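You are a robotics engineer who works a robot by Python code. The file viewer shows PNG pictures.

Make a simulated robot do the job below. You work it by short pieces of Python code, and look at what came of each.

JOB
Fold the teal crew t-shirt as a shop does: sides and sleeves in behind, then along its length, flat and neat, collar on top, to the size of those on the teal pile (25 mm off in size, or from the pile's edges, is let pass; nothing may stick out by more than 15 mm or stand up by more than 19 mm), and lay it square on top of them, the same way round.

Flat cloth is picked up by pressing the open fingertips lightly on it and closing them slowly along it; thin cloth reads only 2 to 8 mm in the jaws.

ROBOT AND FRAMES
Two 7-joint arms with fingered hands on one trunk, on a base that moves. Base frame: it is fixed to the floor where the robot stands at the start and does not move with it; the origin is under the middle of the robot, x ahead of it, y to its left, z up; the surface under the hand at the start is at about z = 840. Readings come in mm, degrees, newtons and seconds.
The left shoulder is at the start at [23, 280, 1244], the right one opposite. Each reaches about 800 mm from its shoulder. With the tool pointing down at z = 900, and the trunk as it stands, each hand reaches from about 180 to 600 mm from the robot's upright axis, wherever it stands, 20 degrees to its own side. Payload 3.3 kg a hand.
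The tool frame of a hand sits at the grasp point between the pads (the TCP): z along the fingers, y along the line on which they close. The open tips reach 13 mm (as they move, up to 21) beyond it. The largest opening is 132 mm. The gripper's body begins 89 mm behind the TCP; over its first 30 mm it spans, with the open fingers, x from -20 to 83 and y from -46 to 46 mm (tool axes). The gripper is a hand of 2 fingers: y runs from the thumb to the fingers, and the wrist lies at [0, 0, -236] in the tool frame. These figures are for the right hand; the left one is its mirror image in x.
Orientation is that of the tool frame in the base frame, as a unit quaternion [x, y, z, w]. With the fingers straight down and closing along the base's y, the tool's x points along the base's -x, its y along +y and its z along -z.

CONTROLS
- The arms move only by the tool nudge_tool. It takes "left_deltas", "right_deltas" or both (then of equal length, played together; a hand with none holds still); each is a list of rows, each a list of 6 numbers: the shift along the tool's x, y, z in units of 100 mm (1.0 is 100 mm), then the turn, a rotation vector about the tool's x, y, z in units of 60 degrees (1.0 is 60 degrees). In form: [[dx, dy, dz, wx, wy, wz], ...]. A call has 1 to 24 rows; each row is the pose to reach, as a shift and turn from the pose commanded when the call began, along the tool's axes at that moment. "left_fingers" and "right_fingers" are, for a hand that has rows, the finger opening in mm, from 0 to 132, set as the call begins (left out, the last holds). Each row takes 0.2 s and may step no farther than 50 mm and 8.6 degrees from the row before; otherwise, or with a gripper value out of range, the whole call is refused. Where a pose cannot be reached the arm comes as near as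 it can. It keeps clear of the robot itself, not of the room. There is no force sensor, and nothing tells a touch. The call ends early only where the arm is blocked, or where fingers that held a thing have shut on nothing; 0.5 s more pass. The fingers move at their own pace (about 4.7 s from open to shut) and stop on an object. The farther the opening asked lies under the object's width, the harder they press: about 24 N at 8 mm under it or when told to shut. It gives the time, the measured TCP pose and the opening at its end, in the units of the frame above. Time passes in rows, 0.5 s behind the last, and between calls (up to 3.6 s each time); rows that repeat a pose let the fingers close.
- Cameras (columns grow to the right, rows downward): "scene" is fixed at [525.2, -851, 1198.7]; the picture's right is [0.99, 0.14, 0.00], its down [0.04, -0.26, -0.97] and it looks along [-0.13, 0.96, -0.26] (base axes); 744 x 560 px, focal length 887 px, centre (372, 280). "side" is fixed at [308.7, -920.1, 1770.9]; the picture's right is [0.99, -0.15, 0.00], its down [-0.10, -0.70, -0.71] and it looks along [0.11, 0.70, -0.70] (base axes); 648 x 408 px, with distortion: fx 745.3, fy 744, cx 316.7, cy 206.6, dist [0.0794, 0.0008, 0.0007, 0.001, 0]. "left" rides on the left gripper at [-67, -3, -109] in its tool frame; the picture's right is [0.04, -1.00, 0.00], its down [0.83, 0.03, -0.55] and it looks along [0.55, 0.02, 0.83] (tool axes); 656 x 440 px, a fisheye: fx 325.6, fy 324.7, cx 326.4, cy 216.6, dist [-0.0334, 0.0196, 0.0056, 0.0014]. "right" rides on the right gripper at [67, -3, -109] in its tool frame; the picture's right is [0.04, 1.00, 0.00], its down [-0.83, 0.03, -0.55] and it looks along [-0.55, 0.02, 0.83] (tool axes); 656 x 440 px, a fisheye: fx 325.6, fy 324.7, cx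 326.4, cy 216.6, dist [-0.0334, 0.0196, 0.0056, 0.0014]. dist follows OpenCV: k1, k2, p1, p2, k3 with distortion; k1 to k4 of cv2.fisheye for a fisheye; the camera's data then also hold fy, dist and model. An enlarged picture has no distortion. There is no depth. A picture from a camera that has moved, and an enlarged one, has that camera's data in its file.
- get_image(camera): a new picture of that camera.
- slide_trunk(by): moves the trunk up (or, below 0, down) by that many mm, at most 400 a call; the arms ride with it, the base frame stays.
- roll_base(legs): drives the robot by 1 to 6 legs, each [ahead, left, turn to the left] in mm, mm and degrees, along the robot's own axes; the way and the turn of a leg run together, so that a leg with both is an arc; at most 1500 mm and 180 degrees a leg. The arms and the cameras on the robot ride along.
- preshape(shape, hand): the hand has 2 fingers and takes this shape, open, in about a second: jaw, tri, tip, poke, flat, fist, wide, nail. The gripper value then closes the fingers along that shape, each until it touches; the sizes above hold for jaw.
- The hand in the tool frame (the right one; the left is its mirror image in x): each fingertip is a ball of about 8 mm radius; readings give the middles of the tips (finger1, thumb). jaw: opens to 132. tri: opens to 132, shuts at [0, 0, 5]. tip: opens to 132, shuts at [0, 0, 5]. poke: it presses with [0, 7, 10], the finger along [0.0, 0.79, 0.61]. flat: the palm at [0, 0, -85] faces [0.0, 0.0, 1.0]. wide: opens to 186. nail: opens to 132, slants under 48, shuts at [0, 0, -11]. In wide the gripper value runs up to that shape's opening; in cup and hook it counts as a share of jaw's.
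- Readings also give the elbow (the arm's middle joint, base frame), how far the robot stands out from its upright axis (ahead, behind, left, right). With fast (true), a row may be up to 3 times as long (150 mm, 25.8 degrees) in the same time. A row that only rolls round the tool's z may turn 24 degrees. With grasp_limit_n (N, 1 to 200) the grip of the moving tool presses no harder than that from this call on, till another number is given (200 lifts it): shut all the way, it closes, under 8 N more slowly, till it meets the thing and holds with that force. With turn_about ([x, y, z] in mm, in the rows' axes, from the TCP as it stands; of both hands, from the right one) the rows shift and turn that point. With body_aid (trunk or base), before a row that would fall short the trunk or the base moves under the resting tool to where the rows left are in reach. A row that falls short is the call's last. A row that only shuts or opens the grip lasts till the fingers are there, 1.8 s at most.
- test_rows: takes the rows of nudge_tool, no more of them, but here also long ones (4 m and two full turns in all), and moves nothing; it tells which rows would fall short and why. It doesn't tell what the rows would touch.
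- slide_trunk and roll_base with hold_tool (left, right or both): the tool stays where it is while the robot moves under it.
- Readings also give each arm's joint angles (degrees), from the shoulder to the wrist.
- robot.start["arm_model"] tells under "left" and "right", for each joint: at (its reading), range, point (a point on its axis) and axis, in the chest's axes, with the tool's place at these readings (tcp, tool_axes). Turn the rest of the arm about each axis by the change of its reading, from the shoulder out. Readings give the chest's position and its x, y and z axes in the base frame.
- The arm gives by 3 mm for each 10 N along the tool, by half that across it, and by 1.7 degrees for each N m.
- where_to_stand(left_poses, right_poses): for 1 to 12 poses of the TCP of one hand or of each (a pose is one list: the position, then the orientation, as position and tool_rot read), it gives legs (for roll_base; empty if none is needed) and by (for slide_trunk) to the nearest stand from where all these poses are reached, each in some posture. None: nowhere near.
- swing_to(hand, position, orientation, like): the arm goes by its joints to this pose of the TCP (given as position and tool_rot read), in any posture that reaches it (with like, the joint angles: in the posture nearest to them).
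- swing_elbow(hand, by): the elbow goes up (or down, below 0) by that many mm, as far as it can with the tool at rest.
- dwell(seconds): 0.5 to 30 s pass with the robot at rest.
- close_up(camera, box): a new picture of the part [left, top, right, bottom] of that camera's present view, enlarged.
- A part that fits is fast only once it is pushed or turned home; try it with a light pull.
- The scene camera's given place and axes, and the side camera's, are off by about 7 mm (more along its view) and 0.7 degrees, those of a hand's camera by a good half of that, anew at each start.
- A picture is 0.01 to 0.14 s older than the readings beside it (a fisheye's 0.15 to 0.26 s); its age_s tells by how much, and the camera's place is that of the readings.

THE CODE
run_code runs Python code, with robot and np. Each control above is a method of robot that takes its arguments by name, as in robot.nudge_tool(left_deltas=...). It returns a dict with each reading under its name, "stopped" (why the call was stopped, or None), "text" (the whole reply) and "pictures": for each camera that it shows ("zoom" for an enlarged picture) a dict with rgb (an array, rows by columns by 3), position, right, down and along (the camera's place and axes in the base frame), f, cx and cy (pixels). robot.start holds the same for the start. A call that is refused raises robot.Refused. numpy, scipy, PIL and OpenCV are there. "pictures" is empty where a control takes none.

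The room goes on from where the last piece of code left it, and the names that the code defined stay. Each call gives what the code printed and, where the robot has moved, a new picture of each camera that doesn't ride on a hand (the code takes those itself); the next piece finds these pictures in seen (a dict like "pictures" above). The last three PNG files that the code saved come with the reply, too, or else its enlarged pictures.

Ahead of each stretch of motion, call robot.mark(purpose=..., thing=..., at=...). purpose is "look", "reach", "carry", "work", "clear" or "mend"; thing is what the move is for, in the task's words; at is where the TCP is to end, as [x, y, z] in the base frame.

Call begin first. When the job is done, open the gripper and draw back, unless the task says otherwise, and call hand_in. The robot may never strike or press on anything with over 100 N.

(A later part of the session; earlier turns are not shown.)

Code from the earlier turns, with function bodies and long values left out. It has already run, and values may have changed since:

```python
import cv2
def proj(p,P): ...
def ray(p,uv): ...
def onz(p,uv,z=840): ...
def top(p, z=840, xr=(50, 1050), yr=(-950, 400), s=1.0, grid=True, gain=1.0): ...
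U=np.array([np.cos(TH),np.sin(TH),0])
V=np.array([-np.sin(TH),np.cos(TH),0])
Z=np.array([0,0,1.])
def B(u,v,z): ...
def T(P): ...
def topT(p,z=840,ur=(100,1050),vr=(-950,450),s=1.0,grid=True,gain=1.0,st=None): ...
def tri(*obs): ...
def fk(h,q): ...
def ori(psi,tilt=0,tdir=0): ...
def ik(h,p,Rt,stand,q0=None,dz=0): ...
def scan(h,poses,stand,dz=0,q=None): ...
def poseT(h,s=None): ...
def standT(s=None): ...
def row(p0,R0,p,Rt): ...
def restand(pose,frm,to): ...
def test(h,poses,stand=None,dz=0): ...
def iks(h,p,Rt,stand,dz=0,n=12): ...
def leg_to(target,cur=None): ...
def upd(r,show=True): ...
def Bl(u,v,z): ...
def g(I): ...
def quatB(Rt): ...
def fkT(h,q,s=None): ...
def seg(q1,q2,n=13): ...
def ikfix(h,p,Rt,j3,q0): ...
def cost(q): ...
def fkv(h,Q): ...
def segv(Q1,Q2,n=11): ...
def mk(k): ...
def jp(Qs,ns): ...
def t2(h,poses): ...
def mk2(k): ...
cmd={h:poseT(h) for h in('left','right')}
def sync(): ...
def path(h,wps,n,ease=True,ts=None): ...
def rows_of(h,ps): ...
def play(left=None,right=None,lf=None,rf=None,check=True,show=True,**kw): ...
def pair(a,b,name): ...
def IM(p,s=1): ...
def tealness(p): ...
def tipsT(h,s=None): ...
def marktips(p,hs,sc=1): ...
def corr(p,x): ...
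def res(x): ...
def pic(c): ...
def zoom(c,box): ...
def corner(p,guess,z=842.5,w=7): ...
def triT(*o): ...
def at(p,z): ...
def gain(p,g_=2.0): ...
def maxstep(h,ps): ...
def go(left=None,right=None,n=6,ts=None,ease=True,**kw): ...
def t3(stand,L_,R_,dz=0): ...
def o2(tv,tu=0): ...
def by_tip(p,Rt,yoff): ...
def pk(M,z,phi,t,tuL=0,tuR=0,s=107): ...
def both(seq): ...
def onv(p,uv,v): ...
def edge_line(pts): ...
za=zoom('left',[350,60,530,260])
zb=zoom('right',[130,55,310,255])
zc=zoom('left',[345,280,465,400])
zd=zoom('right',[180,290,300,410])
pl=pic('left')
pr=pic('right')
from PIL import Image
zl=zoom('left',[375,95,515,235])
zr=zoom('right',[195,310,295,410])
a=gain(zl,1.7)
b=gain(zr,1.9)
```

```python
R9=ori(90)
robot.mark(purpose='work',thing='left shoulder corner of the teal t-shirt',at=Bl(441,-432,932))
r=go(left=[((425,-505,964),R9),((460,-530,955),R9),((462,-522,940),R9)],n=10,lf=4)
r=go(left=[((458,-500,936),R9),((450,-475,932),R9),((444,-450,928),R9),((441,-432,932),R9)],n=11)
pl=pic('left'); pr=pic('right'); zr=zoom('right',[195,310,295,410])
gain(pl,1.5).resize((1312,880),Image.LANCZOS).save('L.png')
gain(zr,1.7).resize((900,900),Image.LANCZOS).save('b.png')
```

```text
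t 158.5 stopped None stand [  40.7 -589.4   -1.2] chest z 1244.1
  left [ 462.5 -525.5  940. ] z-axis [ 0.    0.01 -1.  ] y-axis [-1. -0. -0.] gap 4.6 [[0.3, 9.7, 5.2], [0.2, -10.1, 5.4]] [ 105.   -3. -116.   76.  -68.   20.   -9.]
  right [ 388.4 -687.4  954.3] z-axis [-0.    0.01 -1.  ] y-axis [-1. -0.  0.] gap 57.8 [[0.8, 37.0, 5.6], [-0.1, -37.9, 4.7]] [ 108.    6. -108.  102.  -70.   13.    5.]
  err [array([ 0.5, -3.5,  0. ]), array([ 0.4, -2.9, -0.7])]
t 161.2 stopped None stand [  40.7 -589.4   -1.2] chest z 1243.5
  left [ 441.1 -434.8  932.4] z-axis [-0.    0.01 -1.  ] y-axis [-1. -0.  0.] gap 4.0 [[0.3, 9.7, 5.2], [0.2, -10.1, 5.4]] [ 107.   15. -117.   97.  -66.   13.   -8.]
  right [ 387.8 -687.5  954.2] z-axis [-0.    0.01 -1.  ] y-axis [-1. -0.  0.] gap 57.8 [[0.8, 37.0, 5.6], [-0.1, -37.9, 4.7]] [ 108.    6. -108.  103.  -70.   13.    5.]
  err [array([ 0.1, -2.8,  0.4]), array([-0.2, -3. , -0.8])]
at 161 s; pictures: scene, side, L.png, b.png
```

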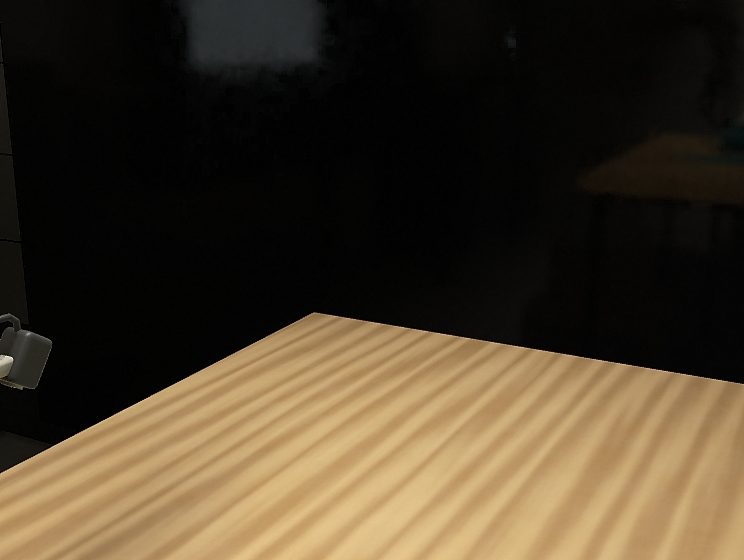

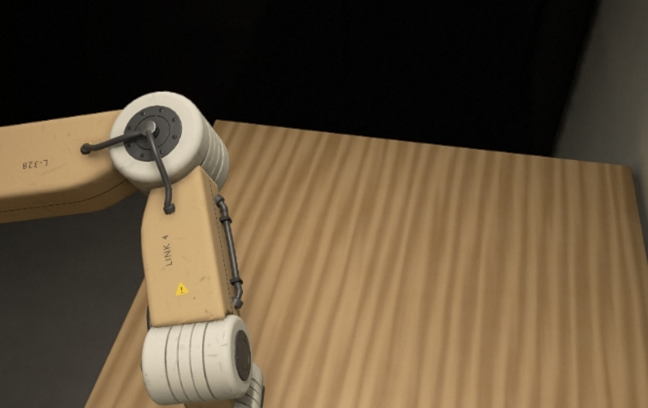

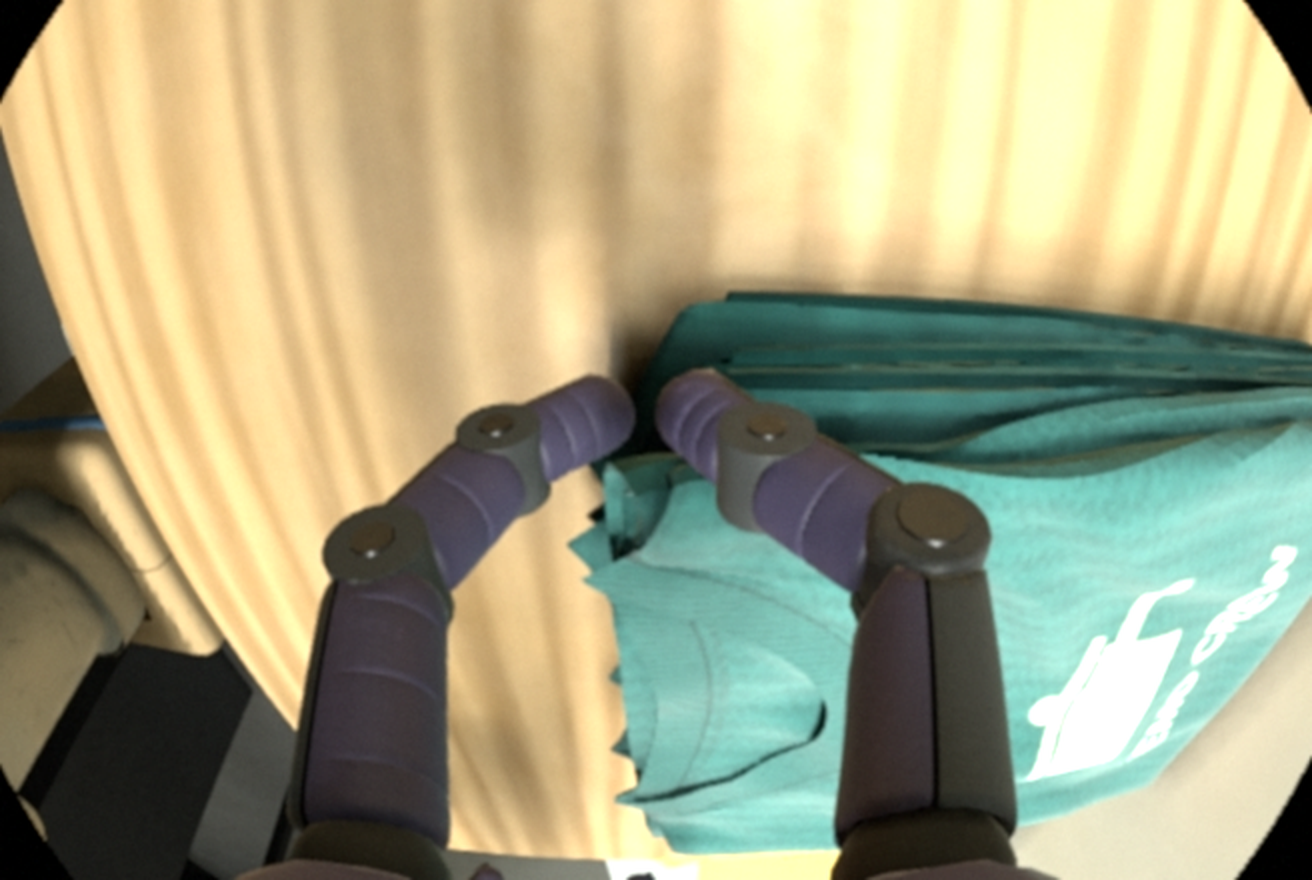

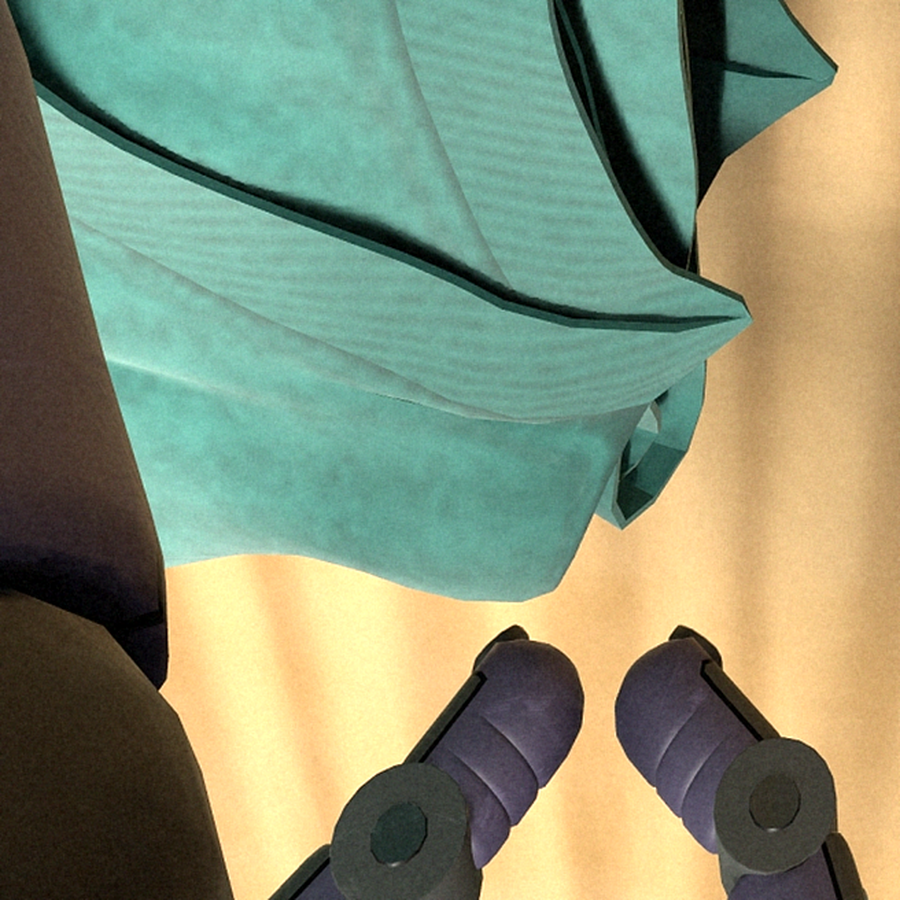

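```python
zl=zoom('left',[270,170,420,320]); zl2=zoom('left',[420,130,650,360])
gain(zl,1.4).resize((900,900),Image.LANCZOS).save('a.png'); gain(zl2,1.3).resize((900,900),Image.LANCZOS).save('c.png')
print(T(np.array(zl['position'])),T(np.array(zr['position'])))
```

```text
[ 446.22554267 -364.5115614  1041.12547337] [ 389.72844312 -750.32699071 1063.29960531]
at 161 s; pictures: a.png, c.png
```

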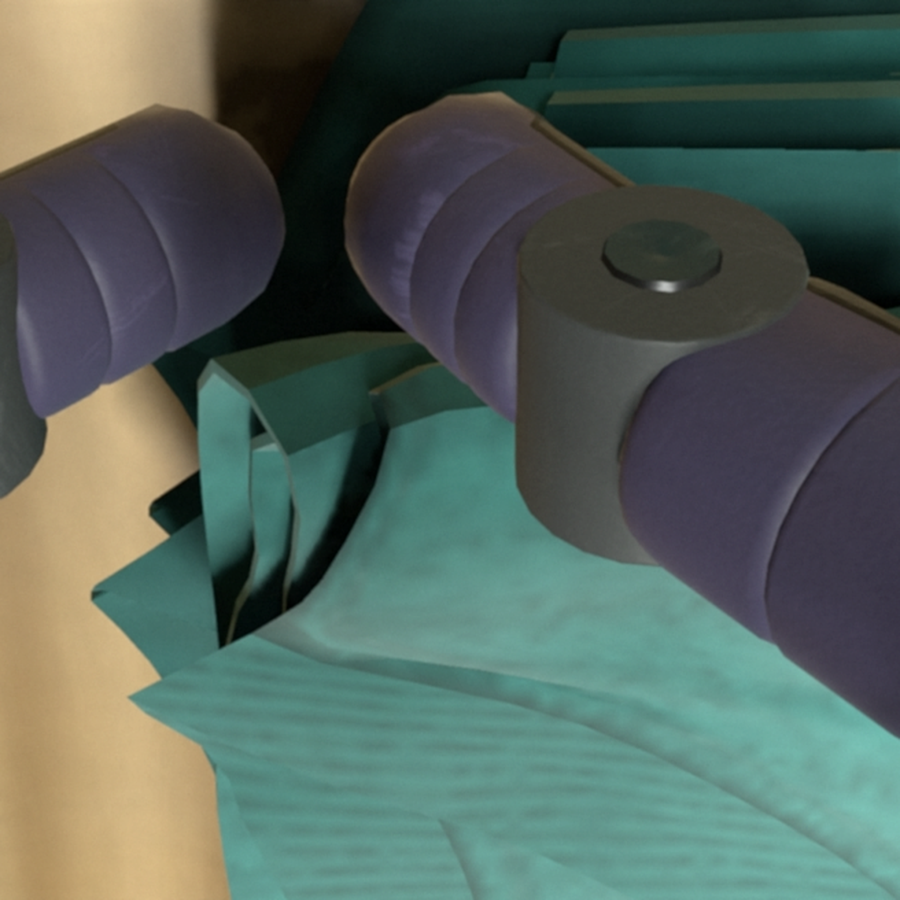

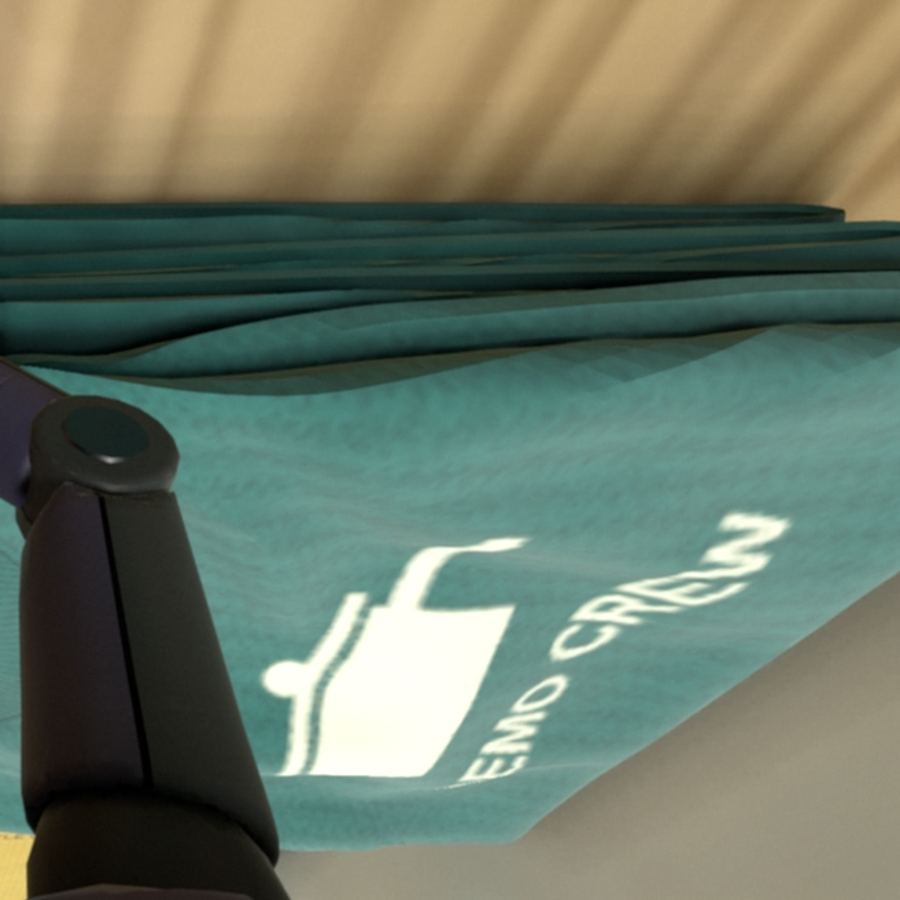

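```python
k=656/900
f=lambda *a: (a[0]*k,a[1]*k)
print('hem loop top',triT((zl,f(212,362)),(zr,f(622,528))))
print('collar tip',triT((zl,f(130,697)),(zr,f(752,316))))
print('collar junction',triT((zl,f(255,634)),(zr,f(648,405))))
print('shoulder corner',triT((zl,f(385,425)),(zr,f(560,588))), triT((zl,f(372,392)),(zr,f(560,588))))
zr2=zoom('right',[0,90,260,350])
gain(zr2,1.5).resize((900,900),Image.LANCZOS).save('b.png')
from scipy import ndimage as ndi
def rect(p,z,ur,vr,s):
    us=np.arange(ur[1],ur[0],-1/s); vs=np.arange(vr[1],vr[0],-1/s)
    X,Y=np.meshgrid(us,vs,indexing='ij'); P=X[...,None]*U+Y[...,None]*V+z*Z
    uv,ok=proj(p,P); H,W=p['rgb'].shape[:2]
    ok&=(uv[...,0]>1)&(uv[...,0]<W-2)&(uv[...,1]>1)&(uv[...,1]<H-2); uv[~ok]=-10
    return cv2.remap(p['rgb'].astype('f4'),uv[...,0].astype('f4'),uv[...,1].astype('f4'),cv2.INTER_LINEAR),ok
a=topT(zl2,925,(400,800),(-760,-420),2.0,gain=1.3); b=topT(zr2,925,(400,800),(-760,-420),2.0,gain=1.5); pair(a,b,'c.png')
```

```text
hem loop top (array([ 435.2, -457.7,  914.8]), [3.4, 3.4])
collar tip (array([ 419.5, -502.3,  910. ]), [0.1, 0.1])
collar junction (array([ 433.1, -489.3,  914.8]), [0.2, 0.2])
shoulder corner (array([ 446. , -458.1,  922.9]), [0.4, 0.4]) (array([ 445.7, -455.6,  921.7]), [0.3, 0.3])
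at 161 s; pictures: b.png, c.png
```

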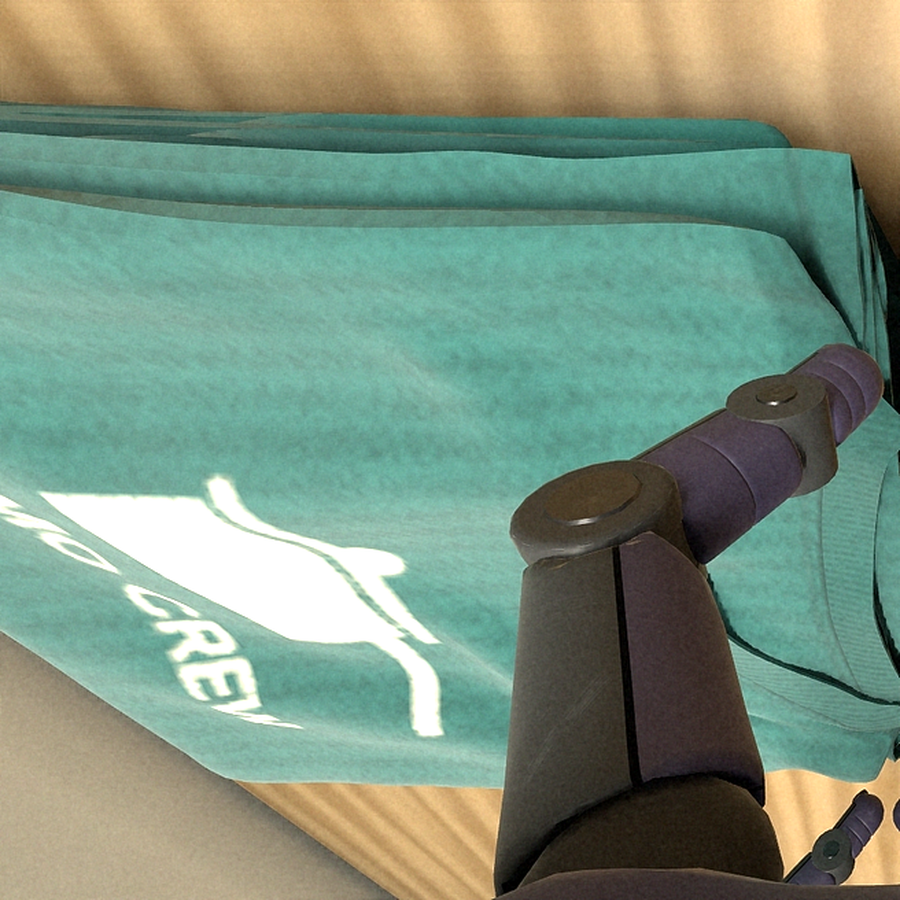

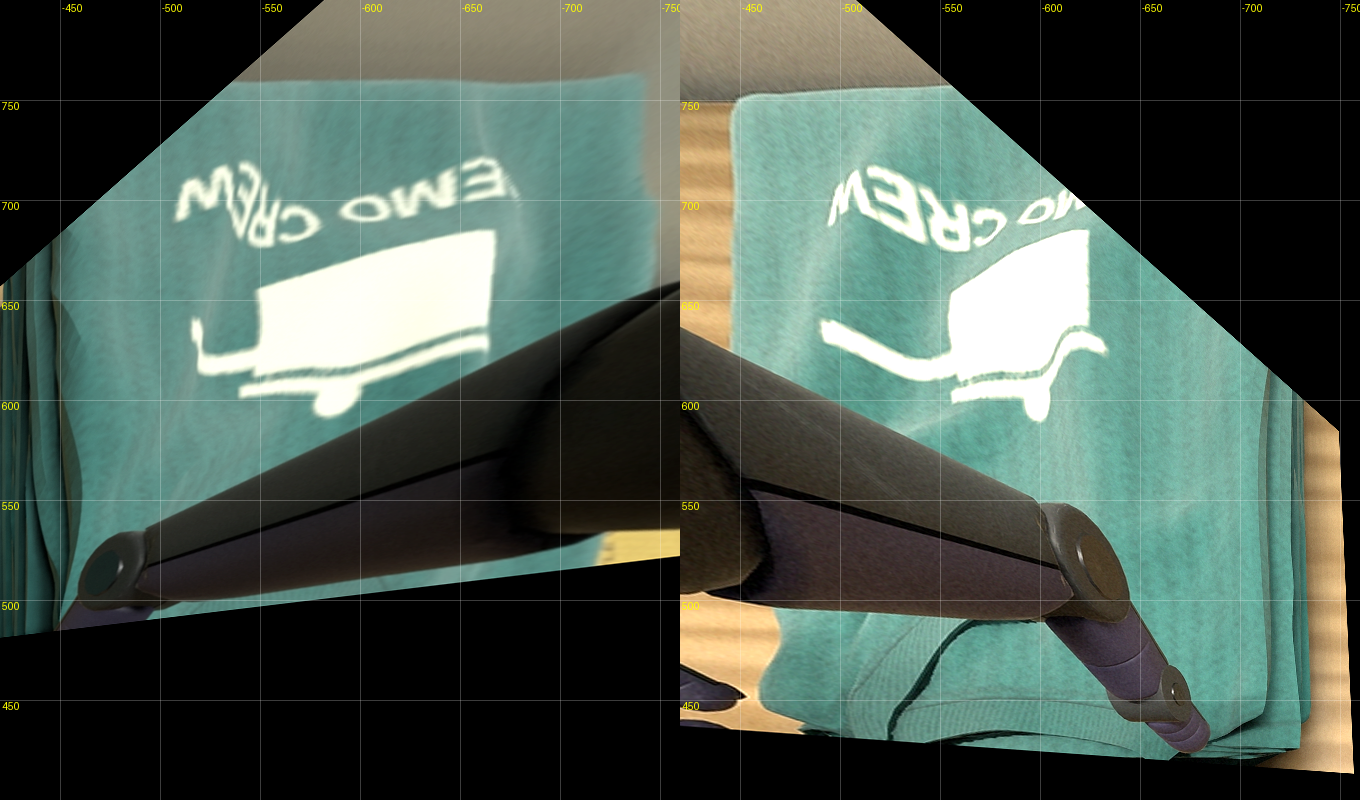

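```python
for nm,a_,b_ in [('loop top a',(290,470),(622,528)),('loop top b',(270,430),(622,528)),('loop outer',(212,362),(688,450)),('loop outer b',(212,362),(655,495)),('low',(200,400),(700,400))]:
    print(nm,triT((zl,f(*a_)),(zr,f(*b_))))
for z in (900,905,910):
    print(z,[T(onz(zl,f(*q),z))[:2].round(0).tolist() for q in[(212,362),(200,400),(204,540),(218,645),(220,780),(234,895)]])
print('right view hem edge',[T(onz(zr,f(*q),903))[:2].round(0).tolist() for q in[(690,10),(697,200),(706,370),(690,450)]])
zr3=zoom('right',[170,55,300,245]); print(zr3['rgb'].shape)
g=gain(zr3,1.6); g.resize((int(g.width*1.5),int(g.height*1.5)),Image.LANCZOS).save('b.png')
print(robot.dwell.__doc__ if False else '')
print(r['text'][-1500:])
```

```text
loop top a (array([ 437.7, -466. ,  918.7]), [0.4, 0.4])
loop top b (array([ 437.2, -462.9,  917.2]), [0.7, 0.7])
loop outer (array([ 430.6, -463.2,  906.3]), [0.2, 0.2])
loop outer b (array([ 432.9, -460. ,  911.2]), [1.6, 1.6])
low (array([ 429. , -470.1,  903. ]), [0.0, 0.0])
900 [[430.0, -468.0], [429.0, -472.0], [428.0, -490.0], [428.0, -505.0], [426.0, -527.0], [426.0, -547.0]]
905 [[431.0, -464.0], [429.0, -469.0], [428.0, -486.0], [428.0, -500.0], [427.0, -521.0], [427.0, -540.0]]
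910 [[431.0, -461.0], [430.0, -465.0], [429.0, -482.0], [429.0, -495.0], [428.0, -515.0], [428.0, -534.0]]
right view hem edge [[426.0, -553.0], [427.0, -516.0], [428.0, -478.0], [431.0, -457.0]]
(656, 656, 3)

clock: 161.2
left_position: [279.4, -552.8, 932.4]
left_tool_rot: [-0.584, 0.812, 0.002, 0.002]
left_finger_gap: 4.0
left_shape: jaw
left_fingertips: [[0.3, 9.7, 5.2], [0.2, -10.1, 5.4]]
left_joint angles: [107.0, 14.8, -116.6, 96.8, -66.4, 12.7, -7.9]
left_elbow: [247.0, -364.0, 1312.0]
right_position: [148.3, -775.3, 954.2]
right_tool_rot: [-0.584, 0.812, 0.002, 0.002]
right_finger_gap: 57.8
right_shape: jaw
right_fingertips: [[0.8, 37.0, 5.6], [-0.1, -37.9, 4.7]]
right_joint angles: [107.8, 6.0, -108.4, 102.7, -69.9, 12.7, 5.2]
right_elbow: [43.0, -943.0, 1321.0]
left joints allow a turn about the tool's z of: [170.0, -180.0]
trunk travel left (down, up): [-525.0, 236.0]
robot x, y, heading: [-149.4, -571.6, -19.8]
stands out: [450.0, 300.0, 400.0, 340.0]
chest position: [-141.3, -575.7, 1243.5]
chest axes: [[0.9419, -0.3353, -0.0187], [0.3354, 0.9421, -0.0003], [0.0177, -0.006, 0.9998]]
at 161 s; pictures: b.png
```

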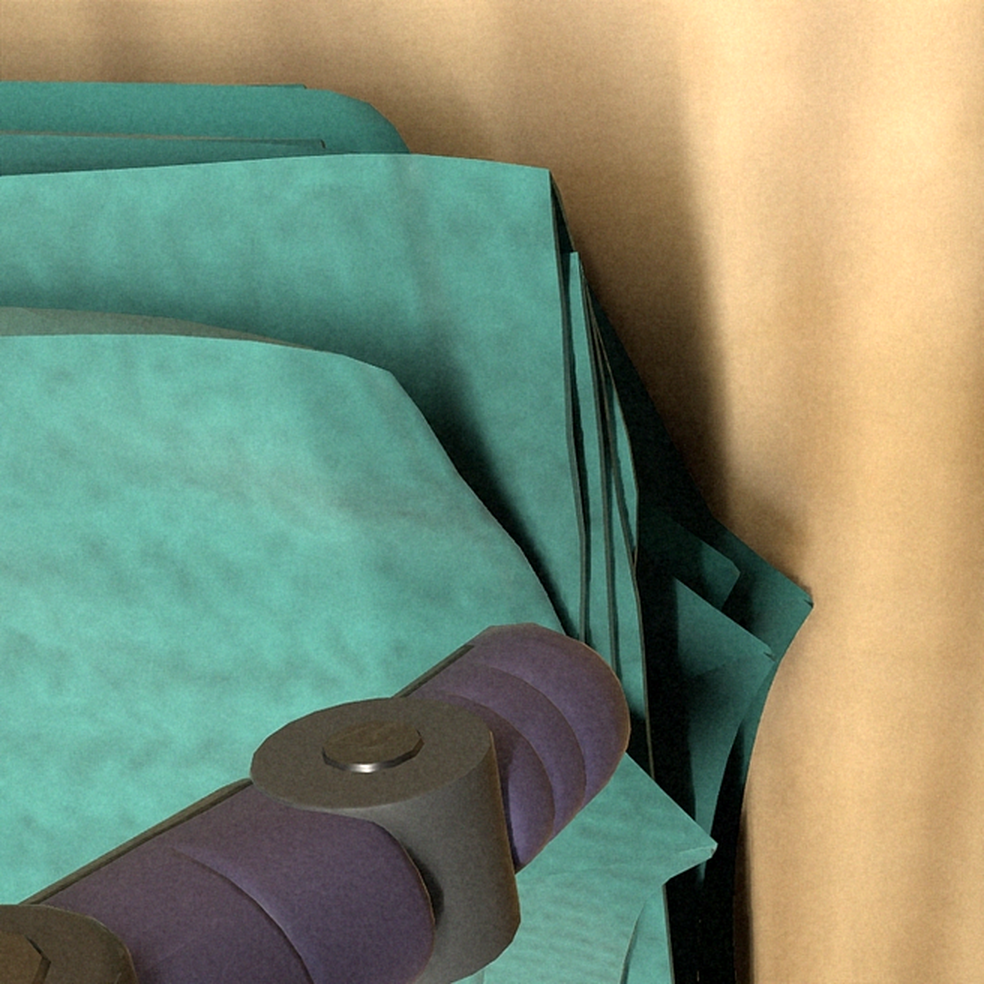

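```python
robot.mark(purpose='reach',thing='shoulders of the teal t-shirt',at=Bl(467,-490,924))
r=go(left=[((447,-445,948),R9),((465,-483,946),R9),((467,-487,924),R9)],
     right=[((425,-681,956),R9),((464,-677,948),R9),((467,-677,924),R9)],n=11,ts=[0,0.33,0.66,1],rf=4)
pl=pic('left'); pr=pic('right')
pair(gain(pl,1.5),gain(pr,1.5),'L.png')
```

```text
t 163.9 stopped None stand [  40.7 -589.4   -1.2] chest z 1243.5
  left [ 466.7 -490.   924. ] z-axis [-0.    0.01 -1.  ] y-axis [-1. -0.  0.] gap 4.0 [[0.3, 9.7, 5.2], [0.2, -10.1, 5.4]] [ 104.    3. -117.   80.  -66.   17.  -11.]
  right [ 467.7 -679.5  923.1] z-axis [-0.    0.01 -1.  ] y-axis [-1. -0.  0.] gap 5.0 [[0.1, 9.1, 4.3], [0.3, -10.1, 3.7]] [ 103.   -2. -117.   74.  -67.   19.  -14.]
  err [array([-0.3, -3. , -0. ]), array([ 0.7, -2.5, -0.9])]
at 164 s; pictures: scene, side, L.png
```

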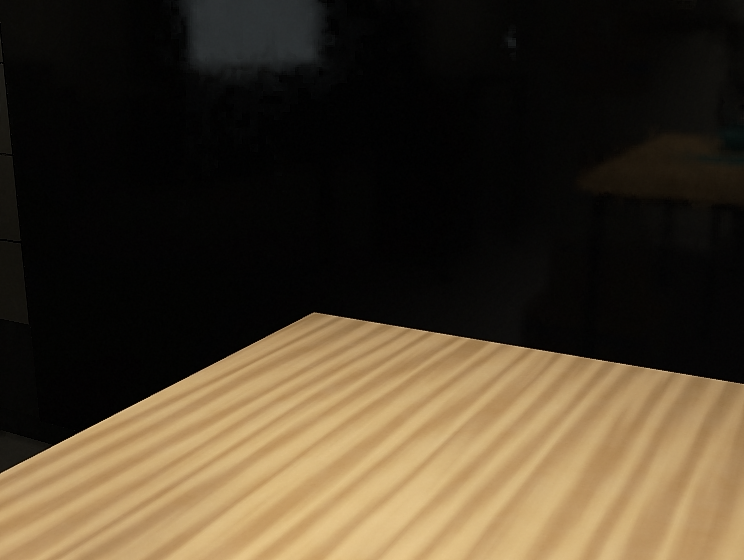

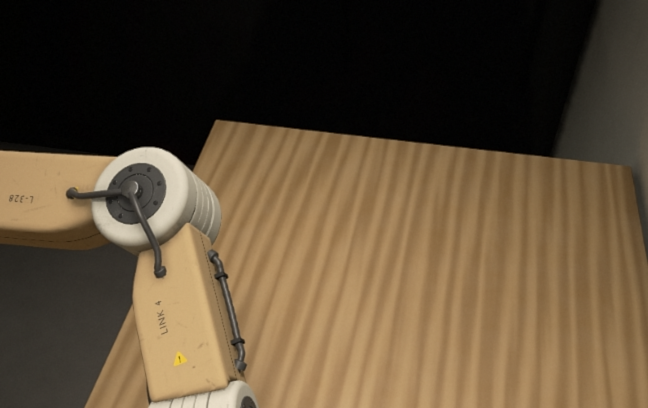

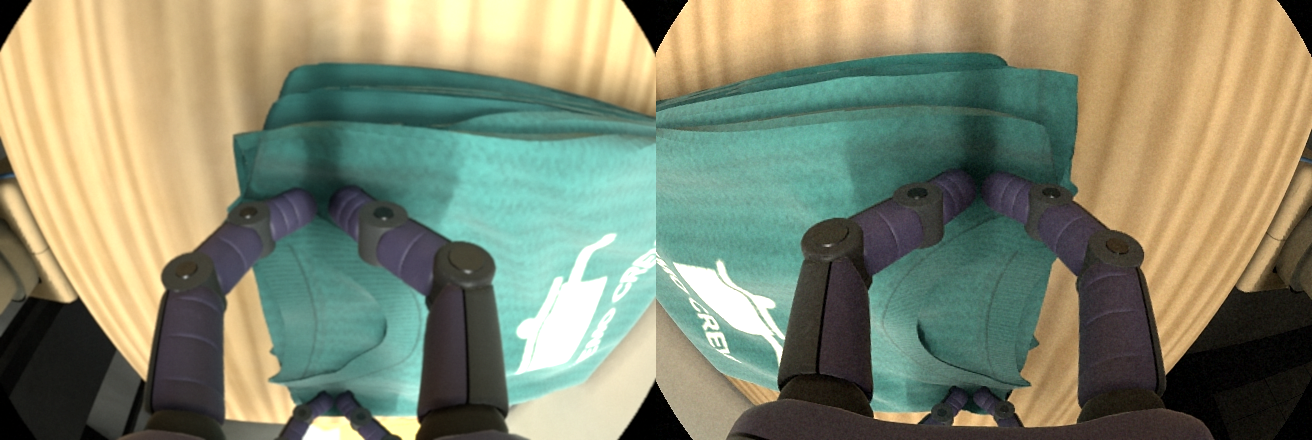

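```python
def snap():
    return zoom('left',[190,40,430,280]),zoom('right',[230,30,470,270])
def show2(s,name,z=905):
    a=topT(s[0],z,(395,520),(-530,-430),5,gain=1.4,st=10); b=topT(s[1],z,(395,520),(-745,-645),5,gain=1.6,st=10); pair(a,b,name)
s0=snap(); show2(s0,'a.png')
robot.mark(purpose='work',thing='top half of the teal t-shirt',at=Bl(456,-499,921))
r=go(left=[((465,-489,921.5),R9),((456,-496,921),R9)],right=[((465,-679,922),R9),((456,-687,921.5),R9)],n=6)
s1=snap(); show2(s1,'b.png')
```

```text
t 165.6 stopped None stand [  40.7 -589.4   -1.2] chest z 1243.5
  left [ 455.8 -499.1  921.4] z-axis [-0.    0.01 -1.  ] y-axis [-1. -0.  0.] gap 4.0 [[0.3, 9.7, 5.2], [0.0, -10.5, 4.4]] [ 104.    2. -116.   82.  -67.   16.   -8.]
  right [ 456.9 -689.4  920.8] z-axis [ 0.    0.01 -1.  ] y-axis [-1. -0. -0.] gap 5.0 [[0.1, 9.1, 4.3], [-0.3, -11.6, 5.1]] [ 103.    1. -116.   80.  -67.   16.  -12.]
  err [array([-0.2, -3.1,  0.4]), array([ 0.9, -2.4, -0.7])]
at 166 s; pictures: scene, side, a.png, b.png
```

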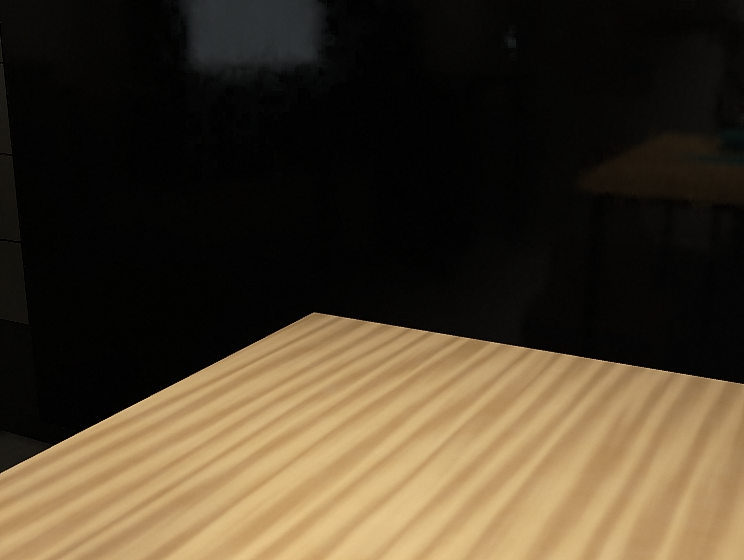

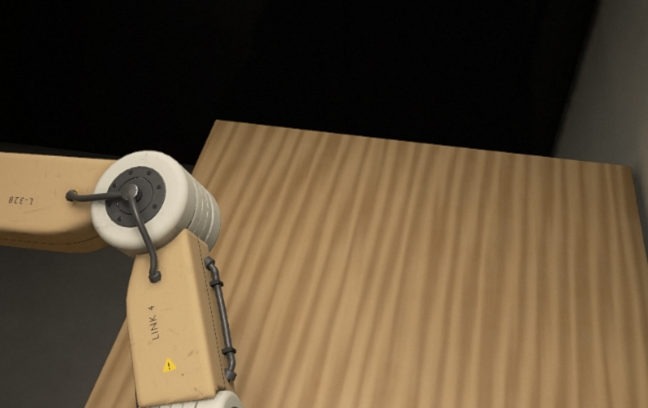

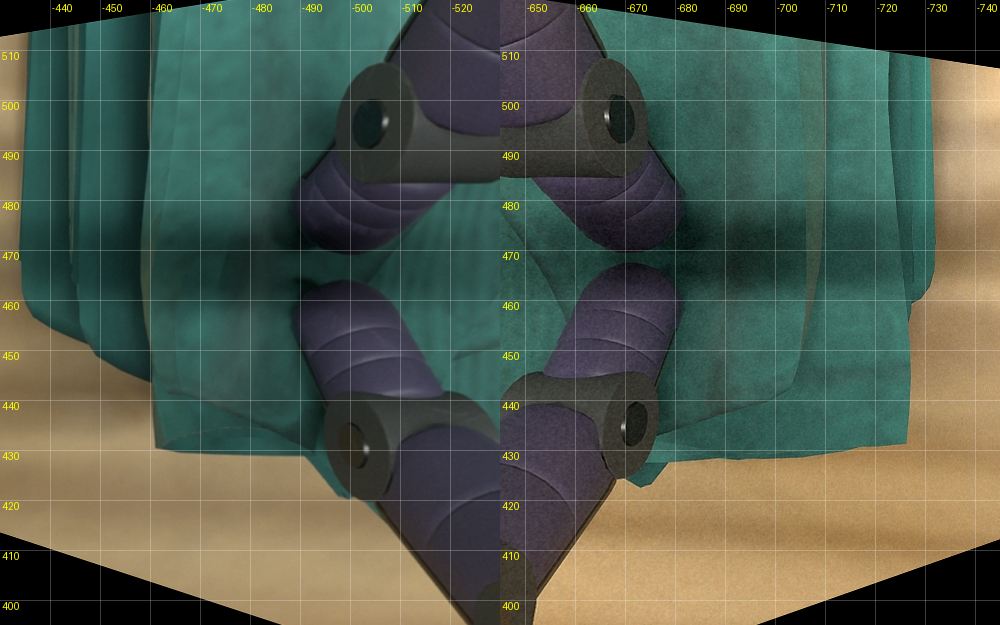

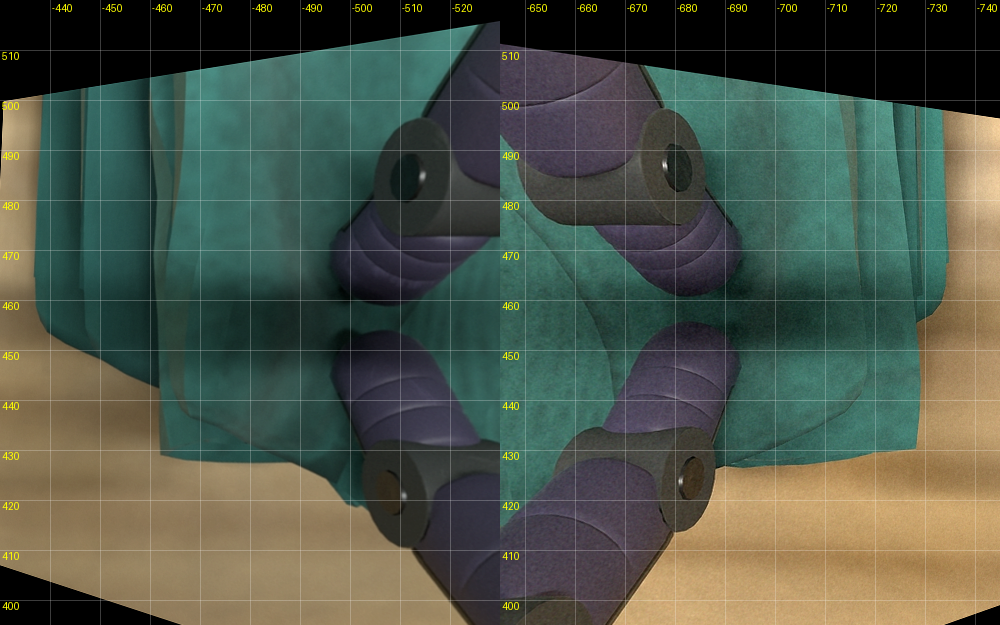

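```python
robot.mark(purpose='work',thing='top half of the teal t-shirt',at=Bl(447,-500,920))
r=go(left=[((447,-497,920),R9)],right=[((447,-690,920.5),R9)],n=5)
s2=snap(); show2(s2,'b.png')
pl=pic('left'); pr=pic('right')
pair(gain(pl,1.5),gain(pr,1.5),'L.png')
```

```text
t 167.0 stopped None stand [  40.7 -589.4   -1.2] chest z 1243.5
  left [ 447.5 -500.5  920.6] z-axis [ 0.    0.01 -1.  ] y-axis [-1. -0. -0.] gap 4.0 [[0.3, 9.7, 5.2], [0.0, -10.5, 4.4]] [ 104.    2. -115.   85.  -67.   14.   -6.]
  right [ 447.7 -692.5  920.6] z-axis [-0.    0.01 -1.  ] y-axis [-1. -0.  0.] gap 4.6 [[0.0, 9.7, 4.5], [0.0, -10.4, 3.7]] [ 103.    2. -115.   84.  -67.   15.  -10.]
  err [array([ 0.5, -3.5,  0.6]), array([ 0.7, -2.5,  0.1])]
at 167 s; pictures: scene, side, b.png, L.png
```

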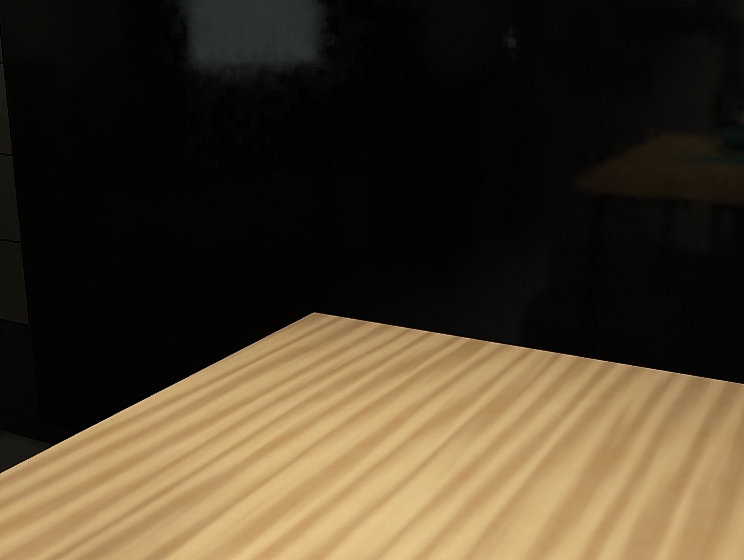

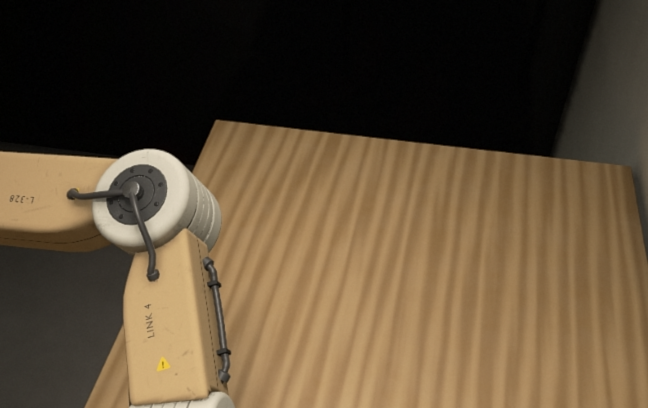

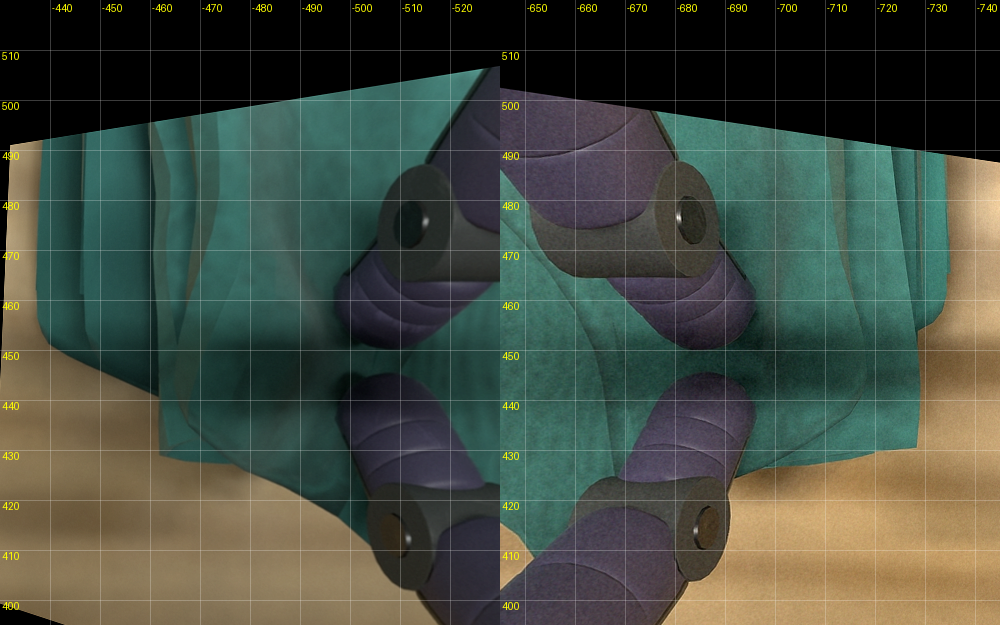

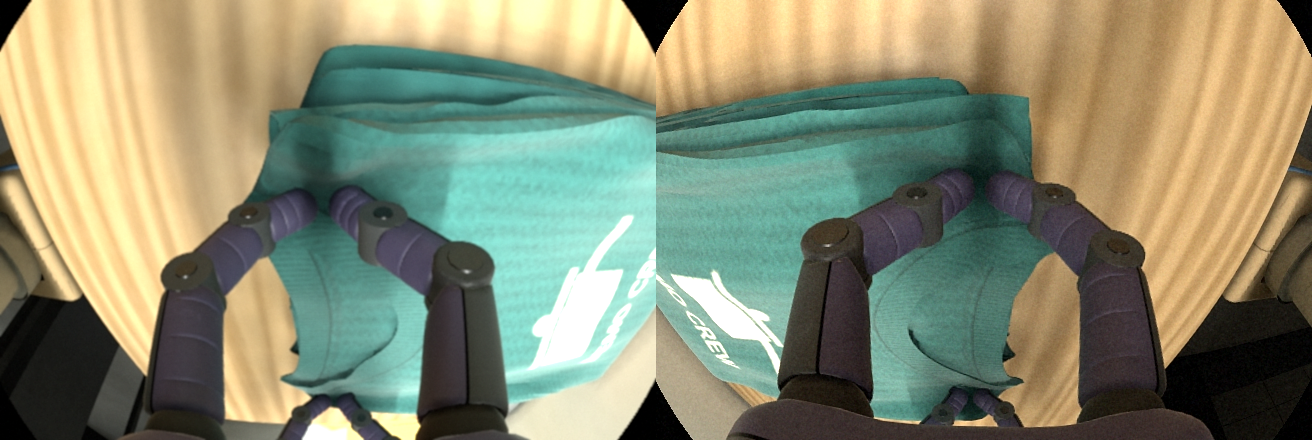

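```python
def oL(t,a=-14): return ori(90+a,t,a)
def oR(t,a=14): return ori(90+a,t,a)
def test(left=None,right=None,n=12,ts=None):
    a={}
    for h,w in(('left',left),('right',right)):
        if w is not None: a[h+'_deltas']=rows_of(h,path(h,w,n,False,ts))
    return robot.test_rows(**a)['text']
for t,u_,z_ in [(45,650,985),(56,690,935),(56,740,935),(56,770,935),(45,770,935)]:
    print(t,u_,z_,test(left=[((447,-497,960),R9),((u_-20,-515,985),oL(t)),((u_,-515,z_),oL(t))],right=[((447,-690,960),R9),((u_-20,-650,985),oR(t)),((u_,-640,z_),oR(t))],n=16)[:600])
```

```text
45 650 985 every row is in reach
left fingertips at the last pose, as now bent (base frame): [[448.0, -697.0, 974.0], [461.0, -705.0, 989.0]]
right fingertips at the last pose, as now bent (base frame): [[408.0, -816.0, 974.0], [421.0, -817.0, 988.0]]
56 690 935 every row is in reach
left fingertips at the last pose, as now bent (base frame): [[488.0, -710.0, 924.0], [498.0, -717.0, 941.0]]
right fingertips at the last pose, as now bent (base frame): [[448.0, -829.0, 923.0], [458.0, -830.0, 940.0]]
56 740 935 every row is in reach
left fingertips at the last pose, as now bent (base frame): [[535.0, -726.0, 924.0], [545.0, -733.0, 942.0]]
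right fingertips at the last pose, as now bent (base frame): [[495.0, -845.0, 923.0], [505.0, -846.0, 940.0]]
56 770 935 right hand would fall short: row 16 (row 16: the arm is stretched; short by 31.0 mm and 0.0 degrees; the last pose is in reach with the trunk moved by -50.0 mm; with body_aid the robot looks for a place from which the rows are in reach)
left fingertips at the last pose, as now bent (base frame): [[564.0, -736.0, 924.0], [574.0, -742.0, 942.0]]
right fingertips at the last pose, as now bent (base frame): [[523.0, -855.0, 923.0], [534.0, -855.0, 940.0]]
45 770 935 left hand would fall short: row 15, 16 (row 15: joint 3 at its end (1 is at the shoulder); short by 5.0 mm and 0.0 degrees; the last pose is in reach with the trunk moved by -100.0 mm; with body_aid the robot looks for a place from which the rows are in reach)
right hand would fall short: row 14, 15, 16 (row 14: the arm would meet the robot's body; short by 18.0 mm and 3.0 degrees; no clear posture reaches the last pose from here; it does with the base 100.0 mm ahead and 0.0 to the left; with body_aid the robot looks for a place from which the rows are in reach)
left fingertips at the last pos
at 167 s; pictures: scene, side
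```

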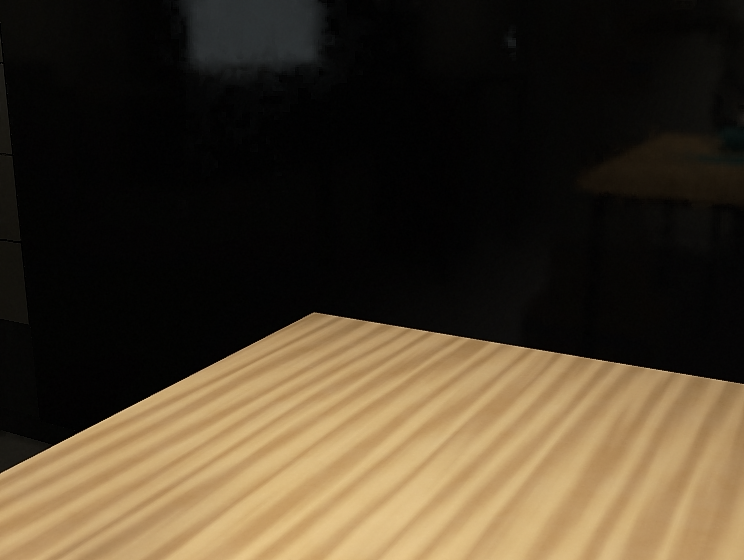

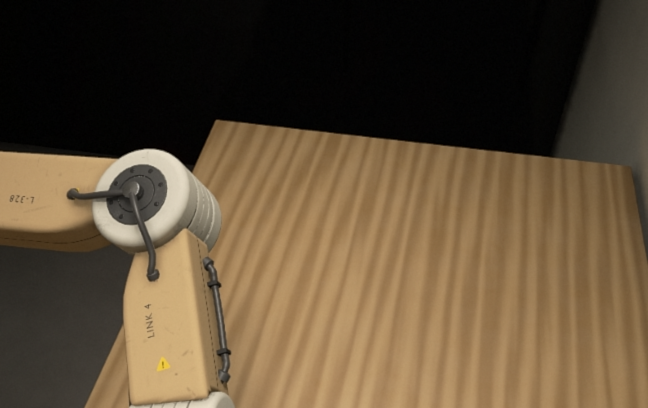

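```python
robot.mark(purpose='reach',thing='bumps on top of the teal t-shirt',at=Bl(545,-505,1010))
r=go(left=[((447,-497,948),R9),((485,-500,992),oL(5,-4)),((545,-505,1010),oL(16,-8))],right=[((447,-690,948),R9),((485,-682,992),oR(5,4)),((545,-668,1010),oR(16,8))],n=10)
pl=pic('left'); pr=pic('right')
gain(pl,1.4).resize((1312,880),Image.LANCZOS).save('L.png'); gain(pr,1.5).resize((1312,880),Image.LANCZOS).save('R.png')
a=topT(pl,918,(380,810),(-760,-420),2.0,gain=1.3); b=topT(pr,918,(380,810),(-760,-420),2.0,gain=1.5); pair(a,b,'c.png')
```

```text
t 169.8 stopped None stand [  40.7 -589.4   -1.2] chest z 1242.9
  left [ 545.7 -508.7 1010. ] z-axis [ 0.27 -0.03 -0.96] y-axis [-0.95  0.14 -0.27] gap 4.6 [[0.3, 9.7, 5.2], [0.0, -10.5, 4.4]] [ 115.    1. -117.   77.  -64.   14.  -20.]
  right [ 545.2 -671.1 1008.8] z-axis [ 0.27  0.04 -0.96] y-axis [-0.95 -0.14 -0.28] gap 2.6 [[0.0, 9.7, 4.5], [-0.2, -10.1, 5.3]] [ 114.   -2. -116.   74.  -63.   14.  -22.]
  err [array([ 0.7, -3.7, -0. ]), array([ 0.2, -3.1, -1.2])]
at 170 s; pictures: scene, side, L.png, R.png, c.png
```

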